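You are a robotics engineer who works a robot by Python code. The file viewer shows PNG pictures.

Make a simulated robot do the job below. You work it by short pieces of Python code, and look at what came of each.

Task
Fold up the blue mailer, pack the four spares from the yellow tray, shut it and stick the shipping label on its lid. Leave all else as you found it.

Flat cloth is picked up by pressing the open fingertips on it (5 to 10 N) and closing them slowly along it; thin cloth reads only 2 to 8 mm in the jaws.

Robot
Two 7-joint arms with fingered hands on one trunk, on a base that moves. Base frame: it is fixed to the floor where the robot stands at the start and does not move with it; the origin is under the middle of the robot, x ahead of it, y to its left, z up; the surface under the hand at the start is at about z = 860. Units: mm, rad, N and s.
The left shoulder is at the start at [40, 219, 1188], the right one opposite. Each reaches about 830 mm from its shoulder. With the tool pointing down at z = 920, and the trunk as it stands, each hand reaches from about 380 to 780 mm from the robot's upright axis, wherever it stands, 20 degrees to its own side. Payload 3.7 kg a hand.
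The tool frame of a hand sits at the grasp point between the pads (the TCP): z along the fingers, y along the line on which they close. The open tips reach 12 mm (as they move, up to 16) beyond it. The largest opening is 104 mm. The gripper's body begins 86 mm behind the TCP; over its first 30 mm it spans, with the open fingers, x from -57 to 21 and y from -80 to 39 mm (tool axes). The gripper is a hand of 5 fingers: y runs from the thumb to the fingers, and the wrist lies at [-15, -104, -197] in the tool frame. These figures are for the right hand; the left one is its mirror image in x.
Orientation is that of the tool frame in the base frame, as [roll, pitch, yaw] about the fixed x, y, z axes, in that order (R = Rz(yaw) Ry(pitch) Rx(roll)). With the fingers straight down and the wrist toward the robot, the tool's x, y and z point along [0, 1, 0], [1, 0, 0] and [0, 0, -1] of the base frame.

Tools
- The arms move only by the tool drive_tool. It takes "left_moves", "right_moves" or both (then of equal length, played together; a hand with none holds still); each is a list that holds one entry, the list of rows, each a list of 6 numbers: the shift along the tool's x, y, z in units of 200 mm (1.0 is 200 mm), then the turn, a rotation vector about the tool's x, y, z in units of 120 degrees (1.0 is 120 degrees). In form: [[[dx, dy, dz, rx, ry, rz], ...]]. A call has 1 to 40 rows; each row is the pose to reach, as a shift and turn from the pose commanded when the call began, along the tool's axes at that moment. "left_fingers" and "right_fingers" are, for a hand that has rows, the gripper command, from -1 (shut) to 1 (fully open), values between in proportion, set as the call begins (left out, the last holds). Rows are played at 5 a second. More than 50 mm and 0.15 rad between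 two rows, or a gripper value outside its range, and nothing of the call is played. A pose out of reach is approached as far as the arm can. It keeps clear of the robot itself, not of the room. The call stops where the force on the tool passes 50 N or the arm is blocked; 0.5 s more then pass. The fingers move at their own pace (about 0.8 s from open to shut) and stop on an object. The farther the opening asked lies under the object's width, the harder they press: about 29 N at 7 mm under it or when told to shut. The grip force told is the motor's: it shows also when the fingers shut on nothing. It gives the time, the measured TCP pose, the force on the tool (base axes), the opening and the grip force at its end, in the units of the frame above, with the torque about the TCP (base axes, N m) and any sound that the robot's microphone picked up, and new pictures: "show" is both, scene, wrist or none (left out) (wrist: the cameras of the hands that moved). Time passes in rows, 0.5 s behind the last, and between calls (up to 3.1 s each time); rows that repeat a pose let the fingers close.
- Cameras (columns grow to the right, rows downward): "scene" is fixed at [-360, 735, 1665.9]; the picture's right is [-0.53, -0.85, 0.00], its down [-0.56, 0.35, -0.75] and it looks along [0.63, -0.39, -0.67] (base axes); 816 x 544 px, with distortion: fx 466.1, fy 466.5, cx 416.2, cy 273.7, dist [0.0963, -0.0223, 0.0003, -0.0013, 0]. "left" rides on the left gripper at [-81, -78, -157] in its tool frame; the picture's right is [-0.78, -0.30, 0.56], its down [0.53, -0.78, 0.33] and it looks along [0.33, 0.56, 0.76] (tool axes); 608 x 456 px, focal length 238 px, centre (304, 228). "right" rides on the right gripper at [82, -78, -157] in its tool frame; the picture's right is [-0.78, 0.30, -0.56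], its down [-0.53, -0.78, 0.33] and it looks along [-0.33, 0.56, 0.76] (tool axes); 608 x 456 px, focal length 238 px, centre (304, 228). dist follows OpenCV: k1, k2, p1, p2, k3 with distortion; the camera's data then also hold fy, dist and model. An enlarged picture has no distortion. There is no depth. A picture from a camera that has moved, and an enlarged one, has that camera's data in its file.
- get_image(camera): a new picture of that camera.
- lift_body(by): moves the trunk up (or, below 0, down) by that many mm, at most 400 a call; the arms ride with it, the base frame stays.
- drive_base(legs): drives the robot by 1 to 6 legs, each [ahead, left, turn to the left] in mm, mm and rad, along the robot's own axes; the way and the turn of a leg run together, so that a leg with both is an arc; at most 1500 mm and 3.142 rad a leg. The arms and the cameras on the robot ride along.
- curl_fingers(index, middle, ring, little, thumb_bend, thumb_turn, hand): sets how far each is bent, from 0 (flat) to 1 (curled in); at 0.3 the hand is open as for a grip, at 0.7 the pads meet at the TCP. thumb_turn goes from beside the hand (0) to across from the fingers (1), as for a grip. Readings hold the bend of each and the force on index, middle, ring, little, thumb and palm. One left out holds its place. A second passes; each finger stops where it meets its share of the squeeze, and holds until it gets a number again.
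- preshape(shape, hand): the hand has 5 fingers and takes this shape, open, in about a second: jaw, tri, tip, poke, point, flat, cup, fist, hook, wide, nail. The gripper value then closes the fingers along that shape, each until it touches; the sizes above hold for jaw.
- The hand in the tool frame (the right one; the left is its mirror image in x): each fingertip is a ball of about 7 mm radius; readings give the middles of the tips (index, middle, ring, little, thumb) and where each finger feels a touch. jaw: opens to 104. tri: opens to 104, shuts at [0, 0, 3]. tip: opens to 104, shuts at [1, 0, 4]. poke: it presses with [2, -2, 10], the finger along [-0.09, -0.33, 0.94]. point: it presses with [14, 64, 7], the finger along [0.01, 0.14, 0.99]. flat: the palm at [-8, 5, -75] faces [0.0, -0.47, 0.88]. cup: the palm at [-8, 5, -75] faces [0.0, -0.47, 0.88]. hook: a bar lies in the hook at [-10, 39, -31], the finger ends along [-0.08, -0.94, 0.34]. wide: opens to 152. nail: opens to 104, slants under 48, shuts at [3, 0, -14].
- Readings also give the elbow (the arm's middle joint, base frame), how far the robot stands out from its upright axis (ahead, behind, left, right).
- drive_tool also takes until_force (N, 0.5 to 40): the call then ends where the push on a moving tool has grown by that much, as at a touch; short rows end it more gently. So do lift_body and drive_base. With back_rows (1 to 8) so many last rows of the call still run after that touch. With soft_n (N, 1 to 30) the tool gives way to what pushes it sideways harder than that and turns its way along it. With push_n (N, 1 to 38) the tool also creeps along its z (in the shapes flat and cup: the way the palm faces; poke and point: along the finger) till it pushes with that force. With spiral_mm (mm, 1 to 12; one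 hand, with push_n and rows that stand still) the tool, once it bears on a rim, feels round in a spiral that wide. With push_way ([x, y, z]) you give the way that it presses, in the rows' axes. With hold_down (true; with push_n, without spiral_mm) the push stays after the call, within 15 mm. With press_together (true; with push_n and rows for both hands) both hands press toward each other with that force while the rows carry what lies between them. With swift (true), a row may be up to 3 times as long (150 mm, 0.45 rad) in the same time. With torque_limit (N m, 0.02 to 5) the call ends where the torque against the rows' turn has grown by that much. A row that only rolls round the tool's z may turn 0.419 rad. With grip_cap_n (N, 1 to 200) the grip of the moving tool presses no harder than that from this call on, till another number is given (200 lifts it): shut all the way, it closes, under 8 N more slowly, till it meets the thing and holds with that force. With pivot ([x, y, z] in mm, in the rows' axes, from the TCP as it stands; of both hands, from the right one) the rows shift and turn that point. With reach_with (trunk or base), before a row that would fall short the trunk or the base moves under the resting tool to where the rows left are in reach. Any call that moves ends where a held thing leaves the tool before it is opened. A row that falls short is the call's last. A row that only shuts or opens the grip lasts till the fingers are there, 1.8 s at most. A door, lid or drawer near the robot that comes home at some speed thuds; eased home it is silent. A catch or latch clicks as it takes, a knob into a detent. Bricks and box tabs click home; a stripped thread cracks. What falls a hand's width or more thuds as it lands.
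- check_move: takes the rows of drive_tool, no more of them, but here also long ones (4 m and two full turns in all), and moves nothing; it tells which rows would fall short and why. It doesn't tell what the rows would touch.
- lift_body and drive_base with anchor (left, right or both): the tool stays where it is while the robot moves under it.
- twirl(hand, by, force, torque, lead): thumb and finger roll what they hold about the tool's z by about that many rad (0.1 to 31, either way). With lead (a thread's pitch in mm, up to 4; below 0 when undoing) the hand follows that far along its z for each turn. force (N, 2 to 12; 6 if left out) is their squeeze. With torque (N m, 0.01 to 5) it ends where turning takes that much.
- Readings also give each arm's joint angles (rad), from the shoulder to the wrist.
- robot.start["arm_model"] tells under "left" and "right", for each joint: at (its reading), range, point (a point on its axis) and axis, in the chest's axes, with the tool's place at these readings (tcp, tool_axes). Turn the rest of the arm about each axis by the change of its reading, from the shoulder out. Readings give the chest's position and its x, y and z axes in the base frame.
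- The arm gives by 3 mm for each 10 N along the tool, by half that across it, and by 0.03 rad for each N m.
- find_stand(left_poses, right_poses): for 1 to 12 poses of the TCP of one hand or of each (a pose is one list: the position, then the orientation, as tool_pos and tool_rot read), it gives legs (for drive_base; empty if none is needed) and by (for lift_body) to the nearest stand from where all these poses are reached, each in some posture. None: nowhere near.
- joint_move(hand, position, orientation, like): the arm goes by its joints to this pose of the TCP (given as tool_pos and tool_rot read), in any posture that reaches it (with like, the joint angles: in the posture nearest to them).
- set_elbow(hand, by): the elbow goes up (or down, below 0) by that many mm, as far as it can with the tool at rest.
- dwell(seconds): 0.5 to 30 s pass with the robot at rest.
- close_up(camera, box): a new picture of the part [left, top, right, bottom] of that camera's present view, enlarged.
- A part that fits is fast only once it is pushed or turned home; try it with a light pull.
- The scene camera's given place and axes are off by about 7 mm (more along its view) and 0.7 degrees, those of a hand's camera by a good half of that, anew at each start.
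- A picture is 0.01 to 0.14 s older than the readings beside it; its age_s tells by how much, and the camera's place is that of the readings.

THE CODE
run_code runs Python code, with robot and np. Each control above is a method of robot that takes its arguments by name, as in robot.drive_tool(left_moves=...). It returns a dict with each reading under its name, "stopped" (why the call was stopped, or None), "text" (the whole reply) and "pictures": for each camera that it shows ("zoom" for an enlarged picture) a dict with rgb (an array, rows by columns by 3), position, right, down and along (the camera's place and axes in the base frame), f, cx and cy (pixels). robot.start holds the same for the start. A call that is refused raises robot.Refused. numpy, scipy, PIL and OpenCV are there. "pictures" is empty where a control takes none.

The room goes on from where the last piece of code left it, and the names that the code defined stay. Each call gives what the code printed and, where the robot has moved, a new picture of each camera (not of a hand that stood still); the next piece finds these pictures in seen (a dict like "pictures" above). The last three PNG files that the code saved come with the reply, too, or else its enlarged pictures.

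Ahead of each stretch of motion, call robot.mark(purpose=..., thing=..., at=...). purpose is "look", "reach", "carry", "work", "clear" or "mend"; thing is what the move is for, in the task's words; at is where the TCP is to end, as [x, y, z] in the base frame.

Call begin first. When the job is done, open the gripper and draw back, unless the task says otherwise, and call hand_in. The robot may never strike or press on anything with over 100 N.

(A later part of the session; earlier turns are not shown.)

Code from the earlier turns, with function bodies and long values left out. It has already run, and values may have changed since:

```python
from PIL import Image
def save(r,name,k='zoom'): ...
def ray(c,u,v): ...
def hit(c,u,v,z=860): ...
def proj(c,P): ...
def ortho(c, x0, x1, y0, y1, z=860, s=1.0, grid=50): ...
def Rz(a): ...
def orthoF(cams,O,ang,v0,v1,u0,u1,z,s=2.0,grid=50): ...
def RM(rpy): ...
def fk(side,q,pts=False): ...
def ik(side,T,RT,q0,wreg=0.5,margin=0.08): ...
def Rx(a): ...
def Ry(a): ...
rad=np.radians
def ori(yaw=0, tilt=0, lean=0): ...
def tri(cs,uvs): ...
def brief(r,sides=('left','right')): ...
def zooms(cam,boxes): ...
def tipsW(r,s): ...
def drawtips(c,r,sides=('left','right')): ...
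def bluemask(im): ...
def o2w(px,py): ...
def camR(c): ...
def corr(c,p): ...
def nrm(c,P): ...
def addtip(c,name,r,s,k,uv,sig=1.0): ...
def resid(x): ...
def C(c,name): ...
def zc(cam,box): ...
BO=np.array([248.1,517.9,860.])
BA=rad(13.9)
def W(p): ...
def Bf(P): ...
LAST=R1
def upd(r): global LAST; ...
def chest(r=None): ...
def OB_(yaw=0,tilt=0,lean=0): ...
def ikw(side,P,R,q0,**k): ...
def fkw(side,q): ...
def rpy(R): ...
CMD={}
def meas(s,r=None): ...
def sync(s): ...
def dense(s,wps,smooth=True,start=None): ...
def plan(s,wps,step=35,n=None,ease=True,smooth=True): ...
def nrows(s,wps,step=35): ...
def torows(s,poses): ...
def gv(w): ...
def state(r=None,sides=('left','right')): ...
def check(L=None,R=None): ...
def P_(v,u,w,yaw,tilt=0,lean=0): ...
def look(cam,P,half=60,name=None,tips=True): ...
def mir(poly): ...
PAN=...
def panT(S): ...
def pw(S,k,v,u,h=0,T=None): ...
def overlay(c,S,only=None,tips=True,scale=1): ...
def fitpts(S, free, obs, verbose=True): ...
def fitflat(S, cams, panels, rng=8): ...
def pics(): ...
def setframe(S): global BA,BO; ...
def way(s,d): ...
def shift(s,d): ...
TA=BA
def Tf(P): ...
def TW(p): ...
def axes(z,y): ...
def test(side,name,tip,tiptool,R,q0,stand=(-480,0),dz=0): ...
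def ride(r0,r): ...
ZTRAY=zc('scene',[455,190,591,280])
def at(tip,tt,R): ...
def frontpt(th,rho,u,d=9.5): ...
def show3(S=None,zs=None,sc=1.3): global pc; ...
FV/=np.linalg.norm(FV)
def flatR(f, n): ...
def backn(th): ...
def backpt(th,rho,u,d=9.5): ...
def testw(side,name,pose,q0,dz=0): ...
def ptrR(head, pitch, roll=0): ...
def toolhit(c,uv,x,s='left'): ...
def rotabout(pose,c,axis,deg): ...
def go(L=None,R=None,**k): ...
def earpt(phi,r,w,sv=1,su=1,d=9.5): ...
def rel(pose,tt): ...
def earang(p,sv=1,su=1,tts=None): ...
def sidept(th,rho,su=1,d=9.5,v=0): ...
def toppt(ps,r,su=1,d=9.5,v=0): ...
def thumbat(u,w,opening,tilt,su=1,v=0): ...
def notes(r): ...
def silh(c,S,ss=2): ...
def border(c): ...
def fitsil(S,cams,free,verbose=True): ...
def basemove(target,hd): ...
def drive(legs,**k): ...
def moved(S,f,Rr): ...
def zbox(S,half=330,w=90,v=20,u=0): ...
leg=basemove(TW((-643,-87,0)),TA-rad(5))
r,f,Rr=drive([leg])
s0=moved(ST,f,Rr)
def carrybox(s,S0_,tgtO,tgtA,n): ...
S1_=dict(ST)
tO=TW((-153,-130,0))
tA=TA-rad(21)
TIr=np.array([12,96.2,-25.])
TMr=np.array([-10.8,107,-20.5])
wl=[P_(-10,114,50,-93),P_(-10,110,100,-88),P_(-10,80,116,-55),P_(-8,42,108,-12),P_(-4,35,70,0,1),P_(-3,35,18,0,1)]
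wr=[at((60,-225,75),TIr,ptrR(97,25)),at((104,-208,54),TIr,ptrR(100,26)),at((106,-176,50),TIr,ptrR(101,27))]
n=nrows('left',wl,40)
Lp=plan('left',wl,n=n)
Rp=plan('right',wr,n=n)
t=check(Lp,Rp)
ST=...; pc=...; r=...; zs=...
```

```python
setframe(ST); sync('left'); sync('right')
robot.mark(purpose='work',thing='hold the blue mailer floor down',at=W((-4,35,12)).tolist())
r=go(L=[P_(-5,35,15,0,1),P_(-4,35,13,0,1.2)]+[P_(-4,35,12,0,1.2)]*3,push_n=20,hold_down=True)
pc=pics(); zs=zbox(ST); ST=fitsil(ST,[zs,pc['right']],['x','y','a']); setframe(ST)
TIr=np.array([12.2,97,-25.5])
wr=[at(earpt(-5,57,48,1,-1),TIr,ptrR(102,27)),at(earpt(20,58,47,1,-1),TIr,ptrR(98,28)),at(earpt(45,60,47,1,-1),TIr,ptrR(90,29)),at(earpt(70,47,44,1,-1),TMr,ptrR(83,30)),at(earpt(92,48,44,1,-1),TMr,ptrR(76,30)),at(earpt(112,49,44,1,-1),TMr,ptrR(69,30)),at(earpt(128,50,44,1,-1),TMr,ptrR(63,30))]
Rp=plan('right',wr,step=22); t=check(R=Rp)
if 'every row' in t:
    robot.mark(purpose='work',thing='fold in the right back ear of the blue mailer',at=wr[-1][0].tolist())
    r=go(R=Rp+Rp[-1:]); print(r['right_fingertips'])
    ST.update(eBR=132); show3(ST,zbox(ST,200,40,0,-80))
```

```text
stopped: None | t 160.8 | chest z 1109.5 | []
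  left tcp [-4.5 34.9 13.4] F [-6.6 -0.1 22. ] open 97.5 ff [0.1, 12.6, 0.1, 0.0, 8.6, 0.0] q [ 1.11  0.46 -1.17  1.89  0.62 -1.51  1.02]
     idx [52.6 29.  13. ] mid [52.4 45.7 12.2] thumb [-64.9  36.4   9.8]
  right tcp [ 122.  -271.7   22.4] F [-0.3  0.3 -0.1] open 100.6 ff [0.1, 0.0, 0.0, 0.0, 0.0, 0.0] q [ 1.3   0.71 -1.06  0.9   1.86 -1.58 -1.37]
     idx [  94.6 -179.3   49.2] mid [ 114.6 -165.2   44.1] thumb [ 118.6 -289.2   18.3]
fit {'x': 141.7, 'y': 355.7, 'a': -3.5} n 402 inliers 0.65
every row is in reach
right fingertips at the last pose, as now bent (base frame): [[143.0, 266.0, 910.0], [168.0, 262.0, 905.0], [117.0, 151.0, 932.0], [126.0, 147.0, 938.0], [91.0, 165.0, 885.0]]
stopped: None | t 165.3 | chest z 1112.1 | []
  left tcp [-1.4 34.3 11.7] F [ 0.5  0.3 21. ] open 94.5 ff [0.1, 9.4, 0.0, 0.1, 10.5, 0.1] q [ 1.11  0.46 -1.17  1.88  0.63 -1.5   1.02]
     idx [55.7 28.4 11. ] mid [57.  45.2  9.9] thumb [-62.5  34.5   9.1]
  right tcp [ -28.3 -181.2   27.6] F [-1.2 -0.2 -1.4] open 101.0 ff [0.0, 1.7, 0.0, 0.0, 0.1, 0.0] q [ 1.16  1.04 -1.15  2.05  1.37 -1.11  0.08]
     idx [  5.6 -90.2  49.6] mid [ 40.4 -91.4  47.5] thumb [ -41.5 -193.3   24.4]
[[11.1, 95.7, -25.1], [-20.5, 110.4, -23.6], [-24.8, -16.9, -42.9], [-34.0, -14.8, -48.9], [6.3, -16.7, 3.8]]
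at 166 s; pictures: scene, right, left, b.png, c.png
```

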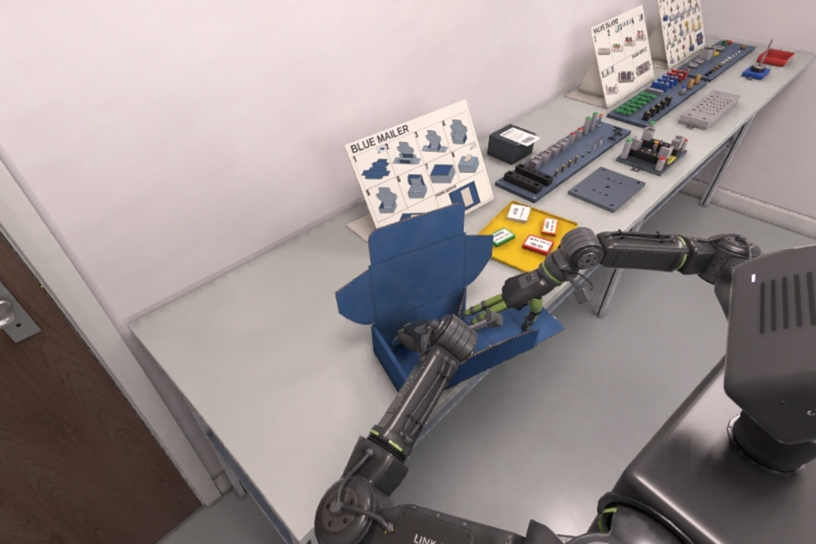

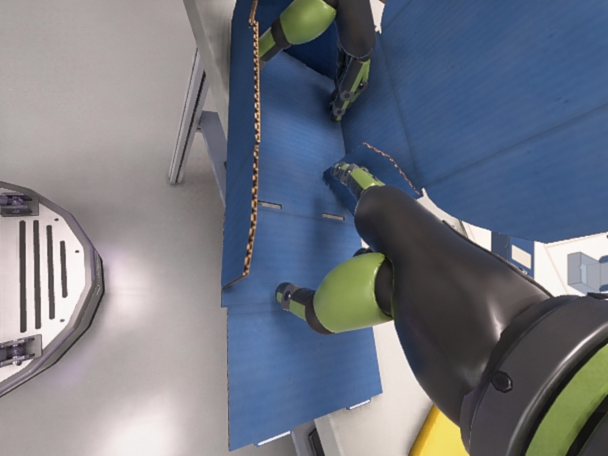

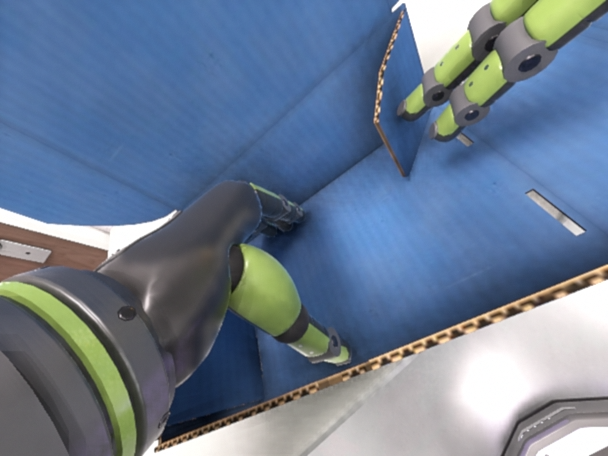

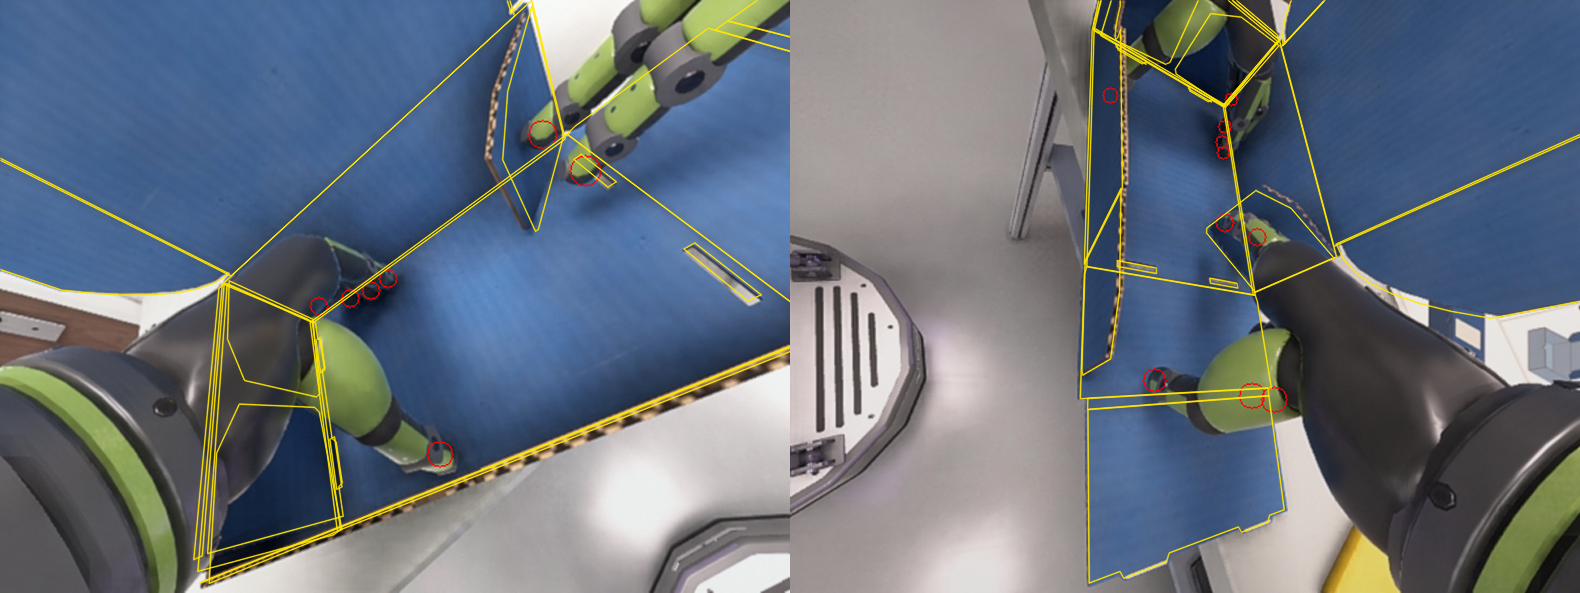

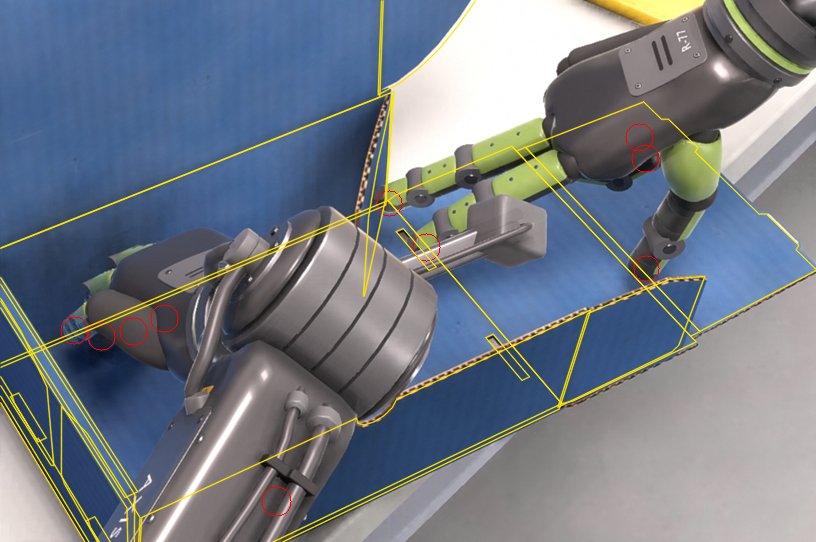

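```python
wr=[at(earpt(105,50,46,1,-1),TMr,ptrR(70,30)),at((18,-140,46),TMr,ptrR(78,30)),at((-20,-196,46),TMr,ptrR(82,29)),at((-70,-208,45),TMr,ptrR(81,29)),at((-96,-197,44),TMr,ptrR(80,29)),at((-96,-175,43),TMr,ptrR(79,29))]
robot.mark(purpose='reach',thing='right front ear of the blue mailer',at=wr[-1][0].tolist())
Rp=plan('right',wr,step=28); t=check(R=Rp)
if 'every row' in t:
    r=go(R=Rp)
    wr=[at(earpt(ph,r_,w,-1,-1),TMr,ptrR(hd,30)) for ph,r_,w,hd in ((2,59,41,79),(25,60,40,81),(50,61,40,86),(75,62,41,94),(95,63,42,101),(114,63,43,107),(132,63,43,111))]
    Rp=plan('right',wr,step=22); t=check(R=Rp)
    if 'every row' in t:
        robot.mark(purpose='work',thing='fold in the right front ear of the blue mailer',at=wr[-1][0].tolist())
        r=go(R=Rp+Rp[-1:]); print(r['right_fingertips'])
ST.update(eBR=90,eFR=132); show3(ST,zbox(ST,160,40,0,-80))
```

```text
every row is in reach
right fingertips at the last pose, as now bent (base frame): [[12.0, 183.0, 908.0], [35.0, 195.0, 911.0], [17.0, 65.0, 928.0], [27.0, 64.0, 934.0], [-12.0, 73.0, 881.0]]
stopped: None | t 168.6 | chest z 1112.3 | []
  left tcp [-3.9 34.7 12.9] F [-1.1  0.8 19.3] open 94.6 ff [0.0, 8.9, 0.0, 0.0, 11.2, 0.0] q [ 1.11  0.46 -1.17  1.88  0.63 -1.5   1.02]
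     idx [53.2 28.8 12. ] mid [54.9 45.9 10.8] thumb [-65.6  34.3  11.4]
  right tcp [-126.5 -277.4   25.9] F [-0.7  0.4 -0.4] open 101.0 ff [0.0, 0.1, 0.0, 0.1, 0.0, 0.0] q [ 0.95  1.52 -1.04  2.31  1.76 -0.94 -0.48]
     idx [-119.  -181.1   50.3] mid [ -95.2 -174.9   44.5] thumb [-135.8 -292.6   22.2]
every row is in reach
right fingertips at the last pose, as now bent (base frame): [[97.0, 261.0, 906.0], [115.0, 277.0, 899.0], [164.0, 164.0, 928.0], [172.0, 169.0, 934.0], [135.0, 155.0, 881.0]]
stopped: None | t 171.9 | chest z 1106.9 | []
  left tcp [-2.5 34.8 11.9] F [-1.5  0.5 21.3] open 94.0 ff [0.0, 9.8, 0.0, 0.1, 11.8, 0.0] q [ 1.12  0.45 -1.17  1.89  0.64 -1.51  1.02]
     idx [54.6 28.9 11.1] mid [55.5 45.9 10.7] thumb [-64.2  34.3  10.3]
  right tcp [   8.9 -182.1   26.4] F [6.1 2.2 2. ] open 100.6 ff [3.3, 8.1, 0.0, 0.0, 0.1, 0.0] q [ 1.22  0.81 -1.11  1.55  1.85 -1.44 -1.03]
     idx [-34.1 -94.7  47.8] mid [-15.  -80.2  39. ] thumb [   8.7 -200.1   23.1]
[[10.7, 96.1, -24.4], [-12.3, 103.5, -15.9], [-24.8, -16.9, -42.9], [-34.0, -14.8, -48.9], [6.3, -16.7, 3.8]]
at 172 s; pictures: scene, right, b.png, c.png
```

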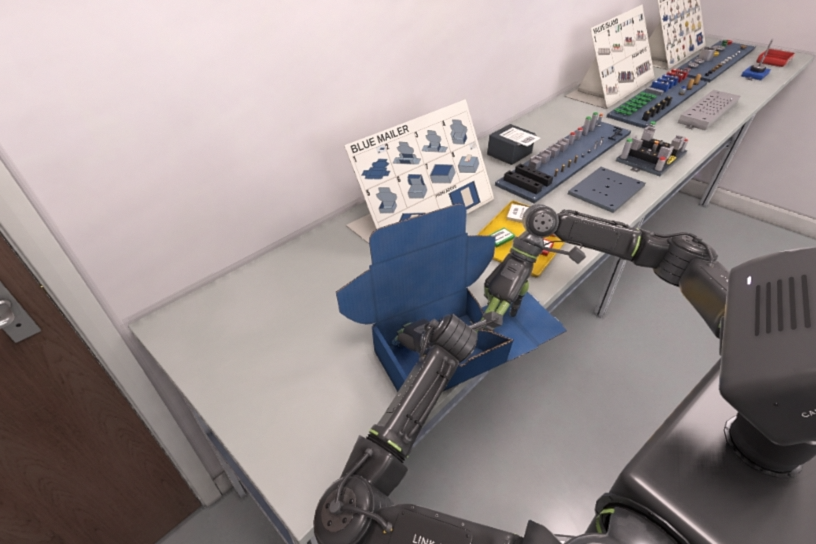

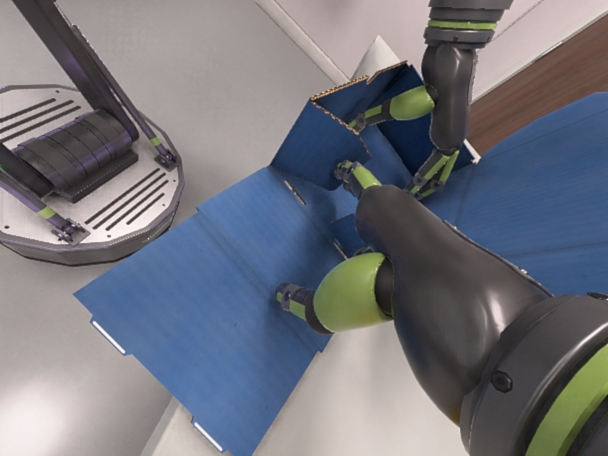

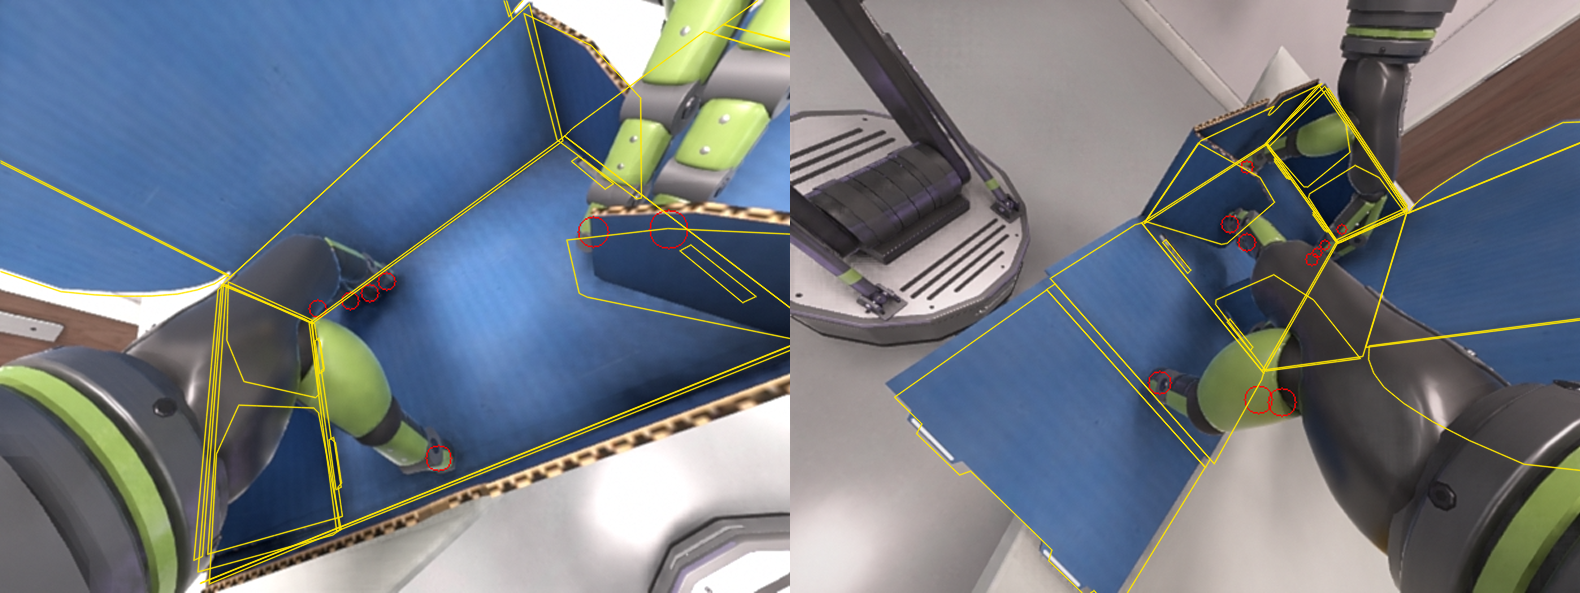

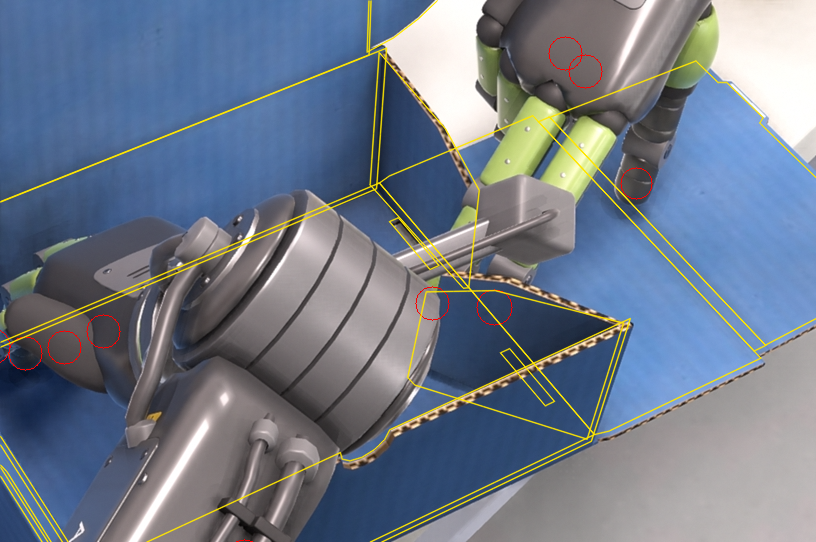

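```python
state()
print(ST)
```

```text
stopped: None | t 171.9 | chest z 1106.9 | []
  left tcp [-2.5 34.8 11.9] F [-1.5  0.5 21.3] open 94.0 ff [0.0, 9.8, 0.0, 0.1, 11.8, 0.0] q [ 1.12  0.45 -1.17  1.89  0.64 -1.51  1.02]
     idx [54.6 28.9 11.1] mid [55.5 45.9 10.7] thumb [-64.2  34.3  10.3]
  right tcp [   8.9 -182.1   26.4] F [6.1 2.2 2. ] open 100.6 ff [3.3, 8.1, 0.0, 0.0, 0.1, 0.0] q [ 1.22  0.81 -1.11  1.55  1.85 -1.44 -1.03]
     idx [-34.1 -94.7  47.8] mid [-15.  -80.2  39. ] thumb [   8.7 -200.1   23.1]
{'front': 85.39467240218372, 'back': 87.76028661756231, 'lid': -2.1300666238206905, 'tuck': 0.0, 'eFL': 90, 'eBL': 90, 'dustL': 0.0, 'outL': 90, 'strL': 90, 'inL': 90, 'eFR': 132, 'eBR': 90, 'dustR': 0.0, 'outR': 0.0, 'strR': 0.0, 'inR': 0.0, 'x': 141.68474140846843, 'y': 355.73156034492155, 'a': -3.5071124362585326, 'z': 860.0}
at 172 s; pictures: none, as the robot has not moved
```

```python
zs=zbox(ST,300,60,0,-40)
show3(ST,zs)
Image.fromarray(pc['scene']['rgb']).save('a.png')
```

```text
at 174 s; pictures: b.png, c.png, a.png
```

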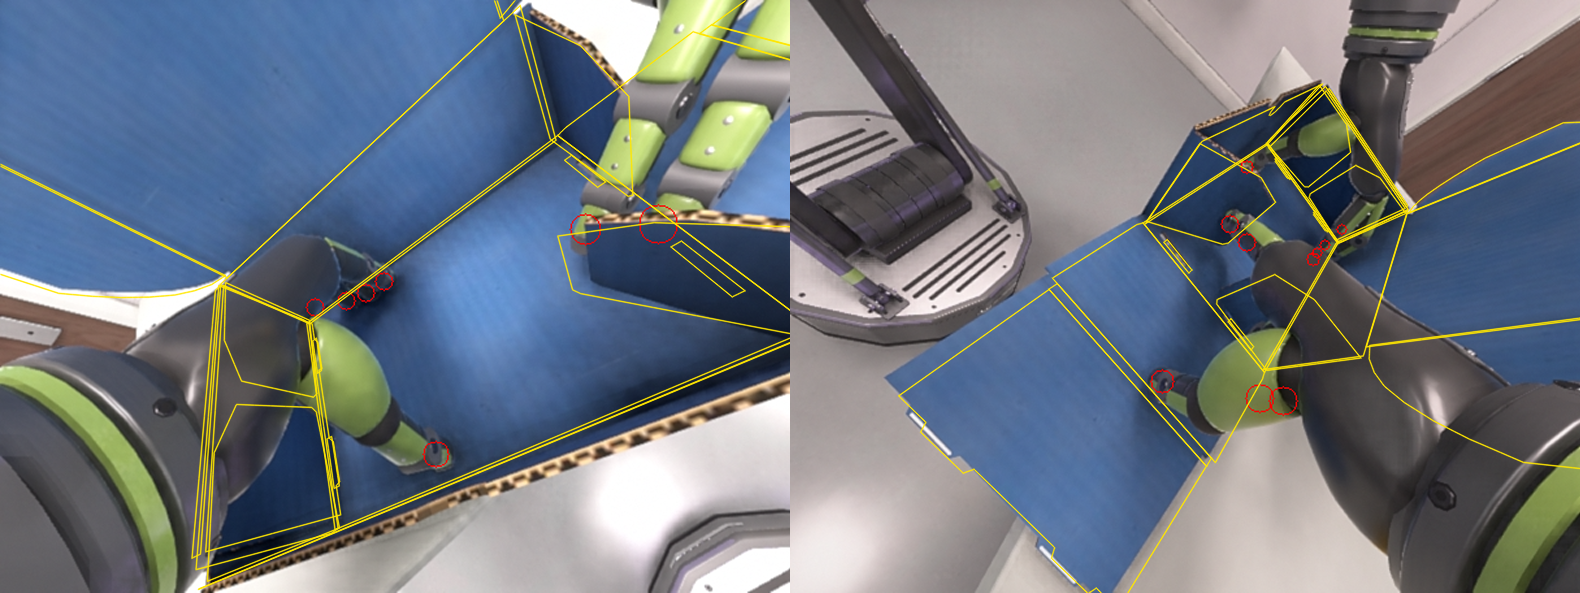

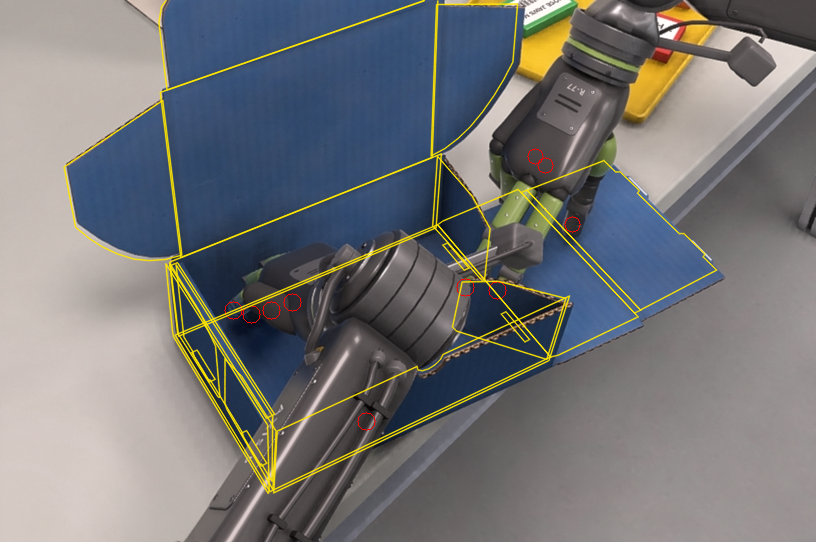

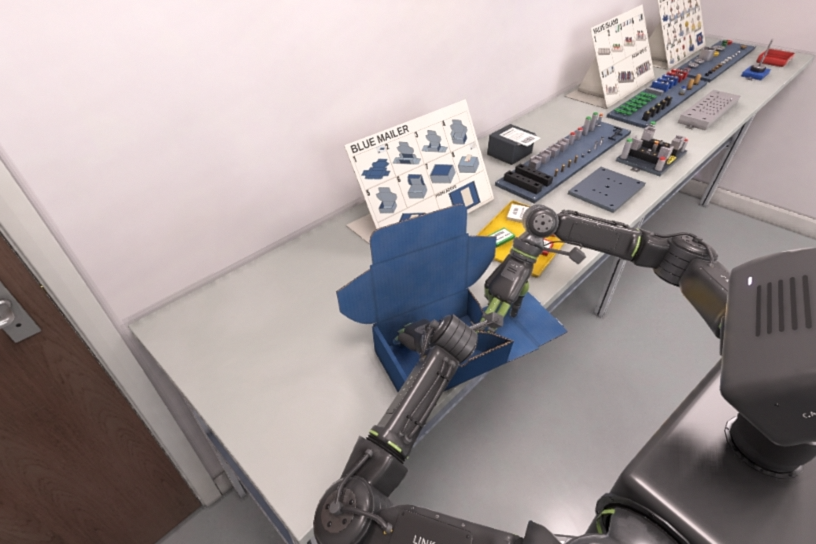

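```python
z1=look('right',W((-30,-90,45)),70,'a.png')
z2=look('left',W((-30,-90,45)),70,'b.png')
print(PAN['eFR'])
print(earang(CMD['right'],-1,-1,(TIr,TMr)), earang(meas('right'),-1,-1,(TIr,TMr)))
R=CMD['right'][1]; f=Rz(-BA)@R@FV; print(FV,f, np.degrees(np.arctan2(f[1],f[0])), np.degrees(np.arcsin(-f[2]/np.linalg.norm(f))))
print(Bf(CMD['right'][0]))
```

```text
('front', (0, -114.5), (-1, 0), [(-78.8, -114.5), (-79.5, -184), (-83, -187.3), (-139.2, -187.3), (-152, -162.5), (-155.3, -114.5)])
[(39, 131), (64, 132)] [(45, 129), (69, 130)]
[0.         0.88207532 0.47110841] [-0.31035575  0.80850437 -0.5       ] 111.0 30.000000000000004
[   5.35939644 -183.7460132    26.04709792]
at 177 s; pictures: a.png, b.png
```

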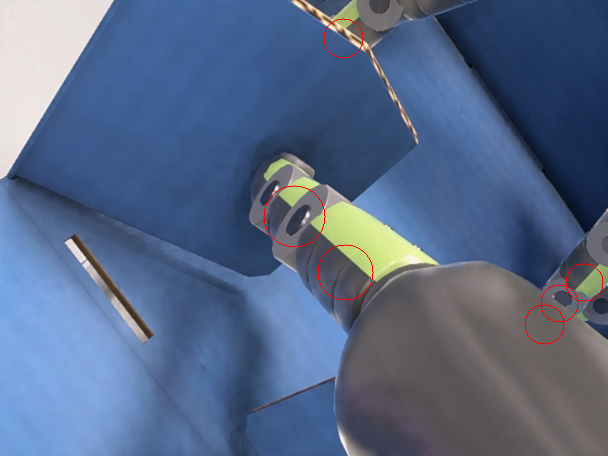

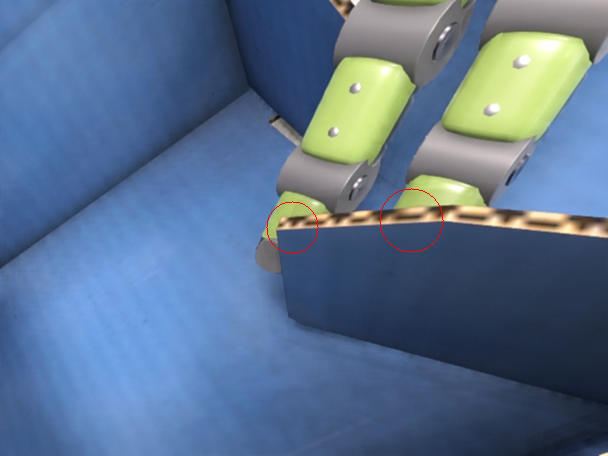

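```python
w1=at(earpt(114,64,44,-1,-1),TMr,ptrR(113,30))
w2=at(earpt(122,54,42,-1,-1),TMr,ptrR(117,30))
w3=at(earpt(135,53,42,-1,-1),TMr,ptrR(120,30))
for w in (w1,w2,w3): print(earang(w,-1,-1,(TIr,TMr)), np.round(Bf(w[0])), np.round(rel(w,(-6,-16,4))))
Rr_=plan('right',[w1,w2,w3],n=6)
t=check(R=Rr_)
if 'every row' in t:
    robot.mark(purpose='work',thing='right front ear of the blue mailer',at=[float(x) for x in w3[0]])
    r=go(R=Rr_)
    zs=zbox(ST,300,60,0,-40); show3(ST,zs)
    print(earang(meas('right'),-1,-1,(TIr,TMr)))
```

```text
[(45, 101), (65, 114)] [  18. -200.   27.] [  30. -213.   24.]
[(35, 108), (55, 122)] [  14. -195.   25.] [  26. -206.   22.]
[(31, 128), (54, 135)] [  12. -182.   25.] [  26. -193.   22.]
every row is in reach
right fingertips at the last pose, as now bent (base frame): [[90.0, 255.0, 904.0], [107.0, 277.0, 902.0], [171.0, 170.0, 927.0], [179.0, 176.0, 933.0], [145.0, 156.0, 880.0]]
stopped: None | t 180.4 | chest z 1106.8 | []
  left tcp [-2.8 34.7 11.6] F [-5.7 -0.6 19.8] open 94.6 ff [0.0, 10.8, 0.1, 0.0, 9.0, 0.0] q [ 1.12  0.46 -1.17  1.89  0.64 -1.51  1.01]
     idx [54.2 28.3 10.7] mid [56.5 44.2  9.7] thumb [-62.3  33.7   9.6]
  right tcp [  16.  -181.4   26.1] F [8.3 3.3 2.5] open 98.9 ff [0.3, 9.9, 0.0, 0.1, 0.0, 0.1] q [ 1.23  0.75 -1.1   1.45  1.88 -1.53 -1.18]
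     idx [ -39.1 -102.6   47.5] mid [-21.2 -85.7  39.2] thumb [  18.3 -199.2   22.6]
[(39, 125), (62, 131)]
at 181 s; pictures: scene, right, b.png, c.png
```

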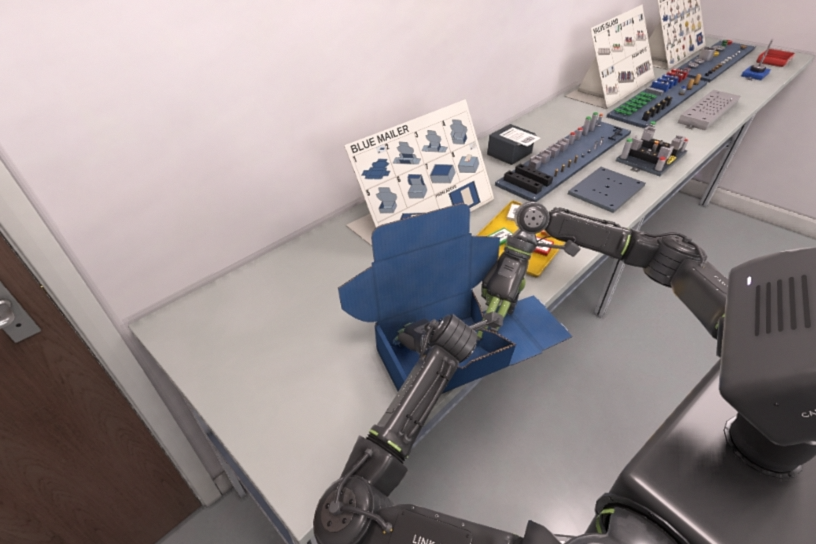

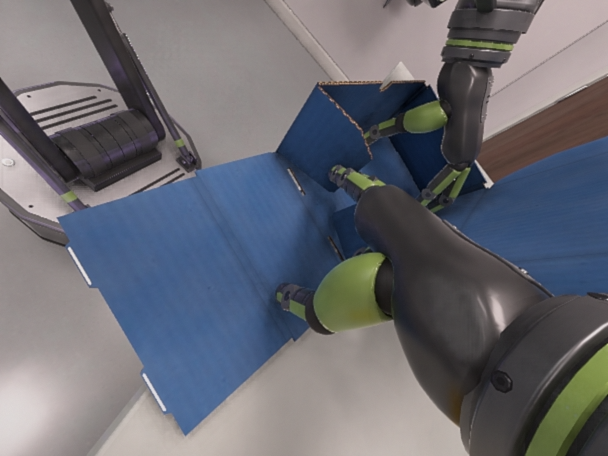

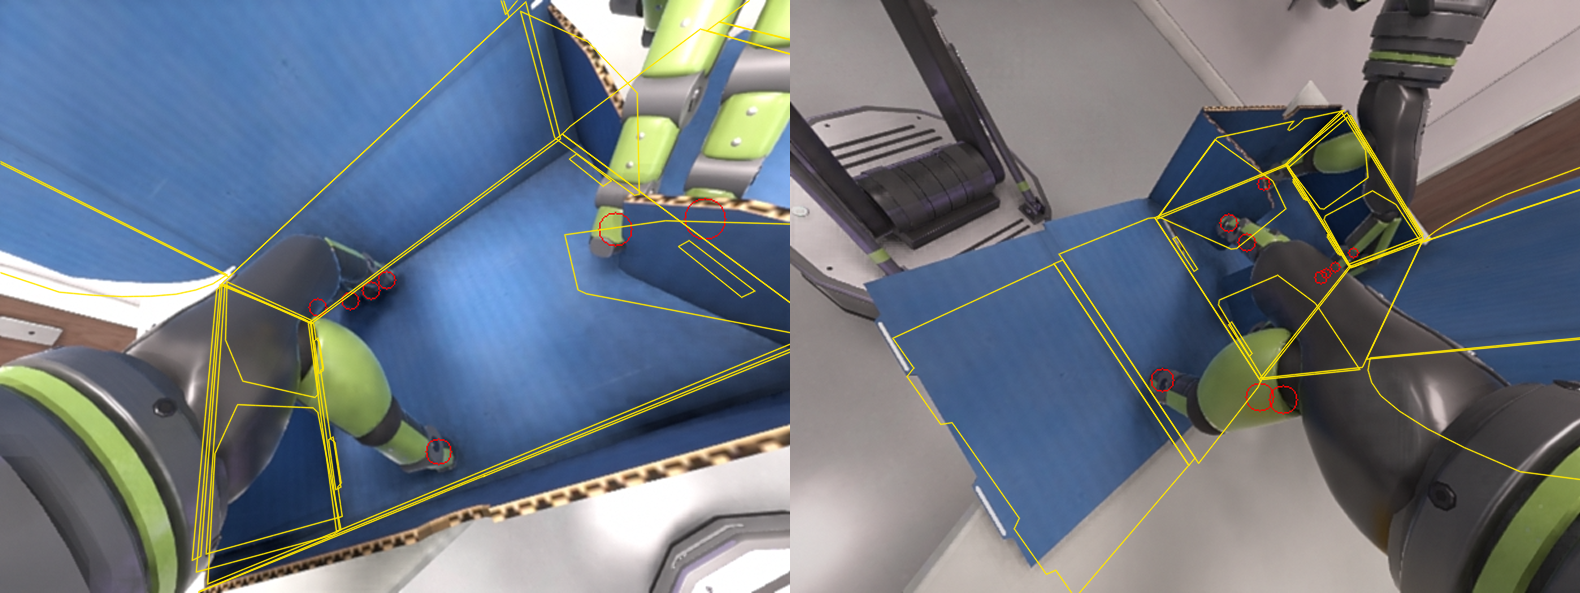

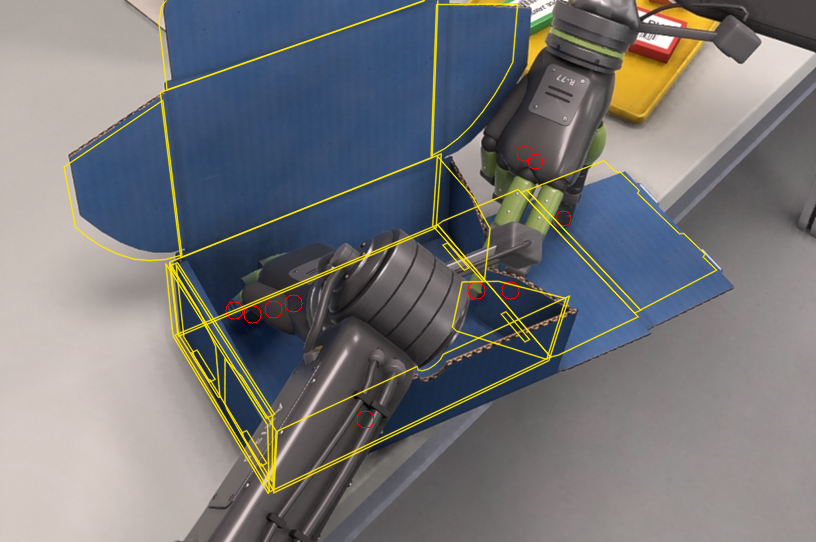

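```python
w1=at((-15,-88,44),TMr,ptrR(116,30))
w2=at((-12,-105,50),TMr,ptrR(111,30))
w3=at((-18,-135,54),TMr,ptrR(108,29))
Rr_=plan('right',[w1,w2,w3],n=7)
t=check(R=Rr_)
if 'every row' in t:
    robot.mark(purpose='mend',thing='right front ear of the blue mailer',at=[float(x) for x in w3[0]])
    r=go(R=Rr_)
    zs=zbox(ST,300,60,0,-40); pc=pics()
    S2=dict(ST); S2['a']-=4; S2['eFR']=82
    S2=fitsil(S2,[zs,pc['right']],['x','y','a','back','lid'])
    show3(S2,zs)
```

```text
every row is in reach
right fingertips at the last pose, as now bent (base frame): [[96.0, 206.0, 916.0], [115.0, 225.0, 916.0], [159.0, 106.0, 937.0], [168.0, 110.0, 943.0], [130.0, 98.0, 890.0]]
stopped: None | t 184.7 | chest z 1110.3 | []
  left tcp [-3.1 34.3 11.5] F [-1.5 -0.9 18.4] open 94.0 ff [0.0, 8.0, 0.0, 0.1, 10.6, 0.0] q [ 1.12  0.46 -1.17  1.88  0.65 -1.5   1.01]
     idx [53.9 27.9 10.3] mid [57.2 45.5  9.6] thumb [-63.6  34.1   9.4]
  right tcp [   5.  -240.1   34.4] F [-0.4 -0.5 -0.4] open 100.0 ff [0.0, 0.1, 0.0, 0.1, 0.1, 0.1] q [ 1.19  0.96 -1.07  1.59  1.91 -1.46 -1.09]
     idx [ -35.9 -152.    55.4] mid [ -20.  -132.4   54.5] thumb [   4.2 -258.    31. ]
fit {'x': 132.7, 'y': 353.5, 'a': -6.6, 'back': 81.2, 'lid': 4.2} n 328 inliers 0.82
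at 187 s; pictures: scene, right, b.png, c.png
```

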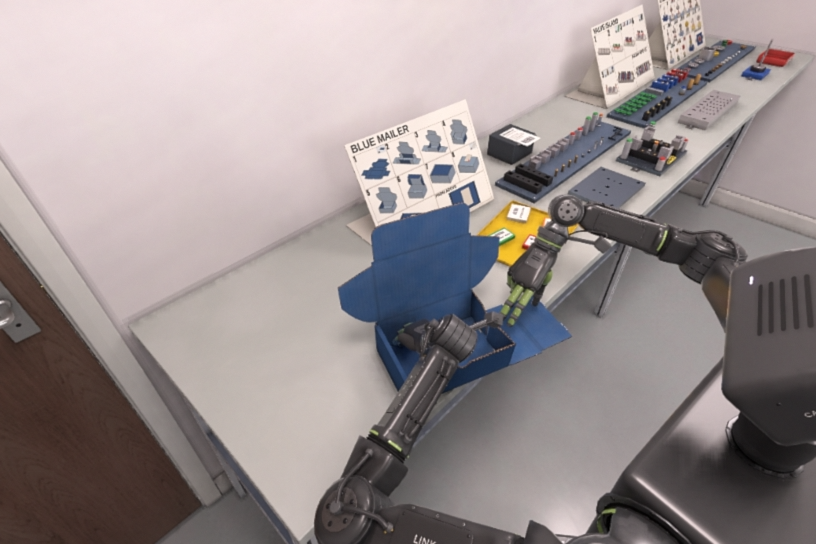

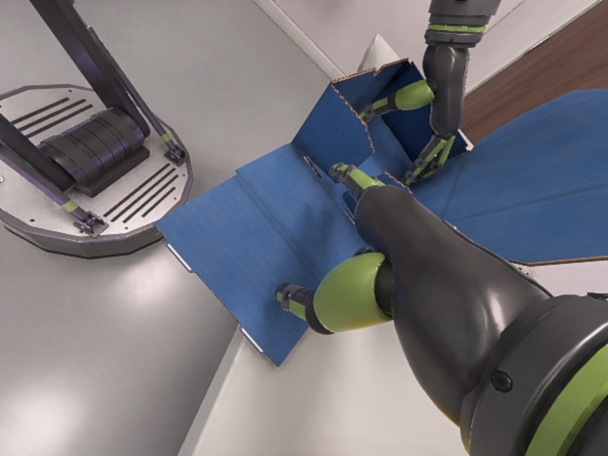

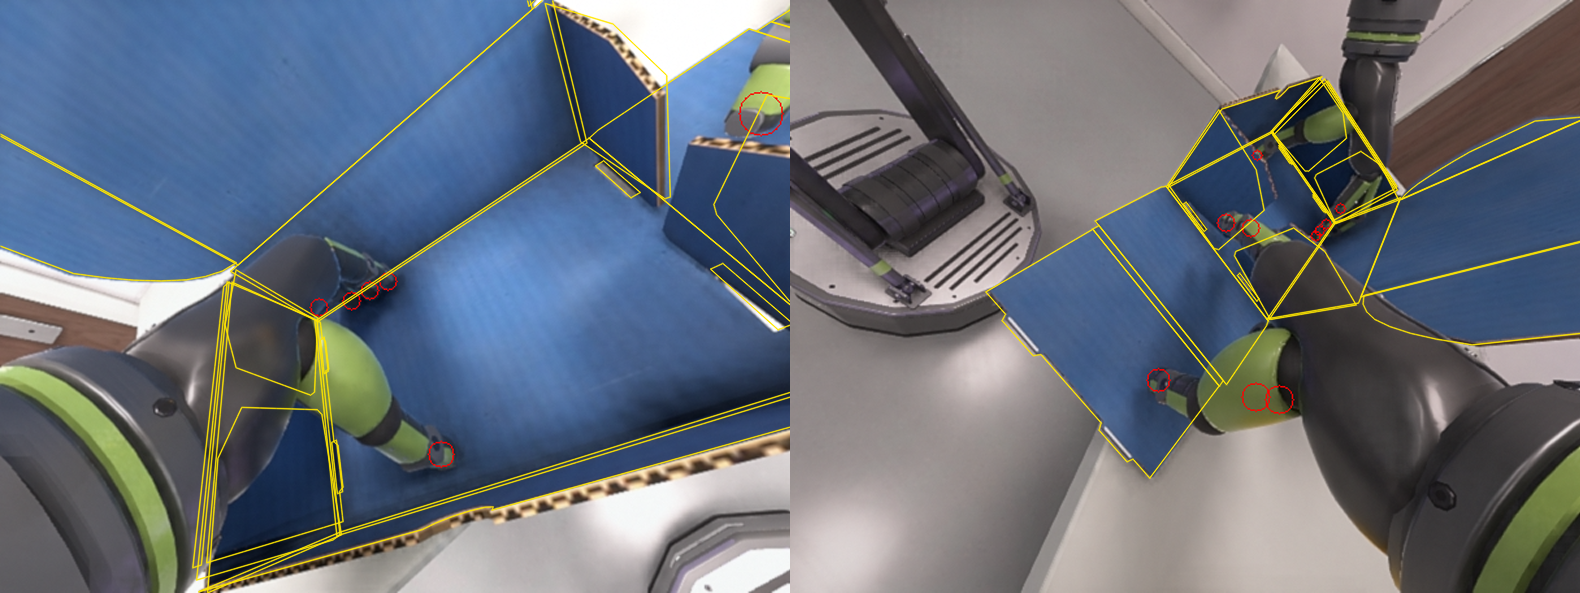

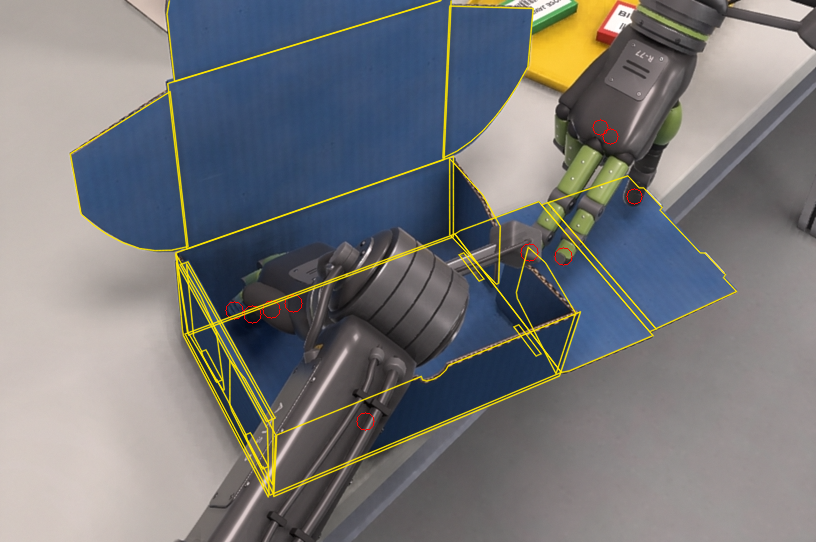

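```python
S2=fitsil(S2,[zs,pc['right'],pc['left']],['x','y','a','back','lid','front','outR'])
S2['eFR']=103; S2['eBR']=92
show3(S2,zs)
z1=look('left',pw(S2,'base',-20,-110,45),90); Image.fromarray(overlay(z1,S2,scale=1.5)).save('a.png')
setframe(S2); state()
print(Tf(BO), np.degrees(BA)-13.9)
```

```text
fit {'x': 133.2, 'y': 354.4, 'a': -6.7, 'back': 82.0, 'lid': 3.7, 'front': 85.3, 'outR': 0.5} n 480 inliers 0.75
stopped: None | t 184.7 | chest z 1110.3 | []
  left tcp [ 3.2 36.4 11.5] F [-1.5 -1.  18.4] open 94.0 ff [0.0, 8.0, 0.0, 0.1, 10.6, 0.0] q [ 1.12  0.46 -1.17  1.88  0.65 -1.5   1.01]
     idx [60.5 33.2 10.3] mid [62.8 50.9  9.6] thumb [-57.1  32.8   9.4]
  right tcp [  26.6 -237.1   34.4] F [-0.3 -0.5 -0.4] open 100.0 ff [0.0, 0.1, 0.0, 0.1, 0.1, 0.1] q [ 1.19  0.96 -1.07  1.59  1.91 -1.46 -1.09]
     idx [ -19.1 -151.4   55.4] mid [  -4.4 -131.    54.5] thumb [  26.7 -255.    31. ]
[-150.78039651 -131.13598989    0.        ] -20.59199001637687
at 190 s; pictures: b.png, c.png, a.png
```

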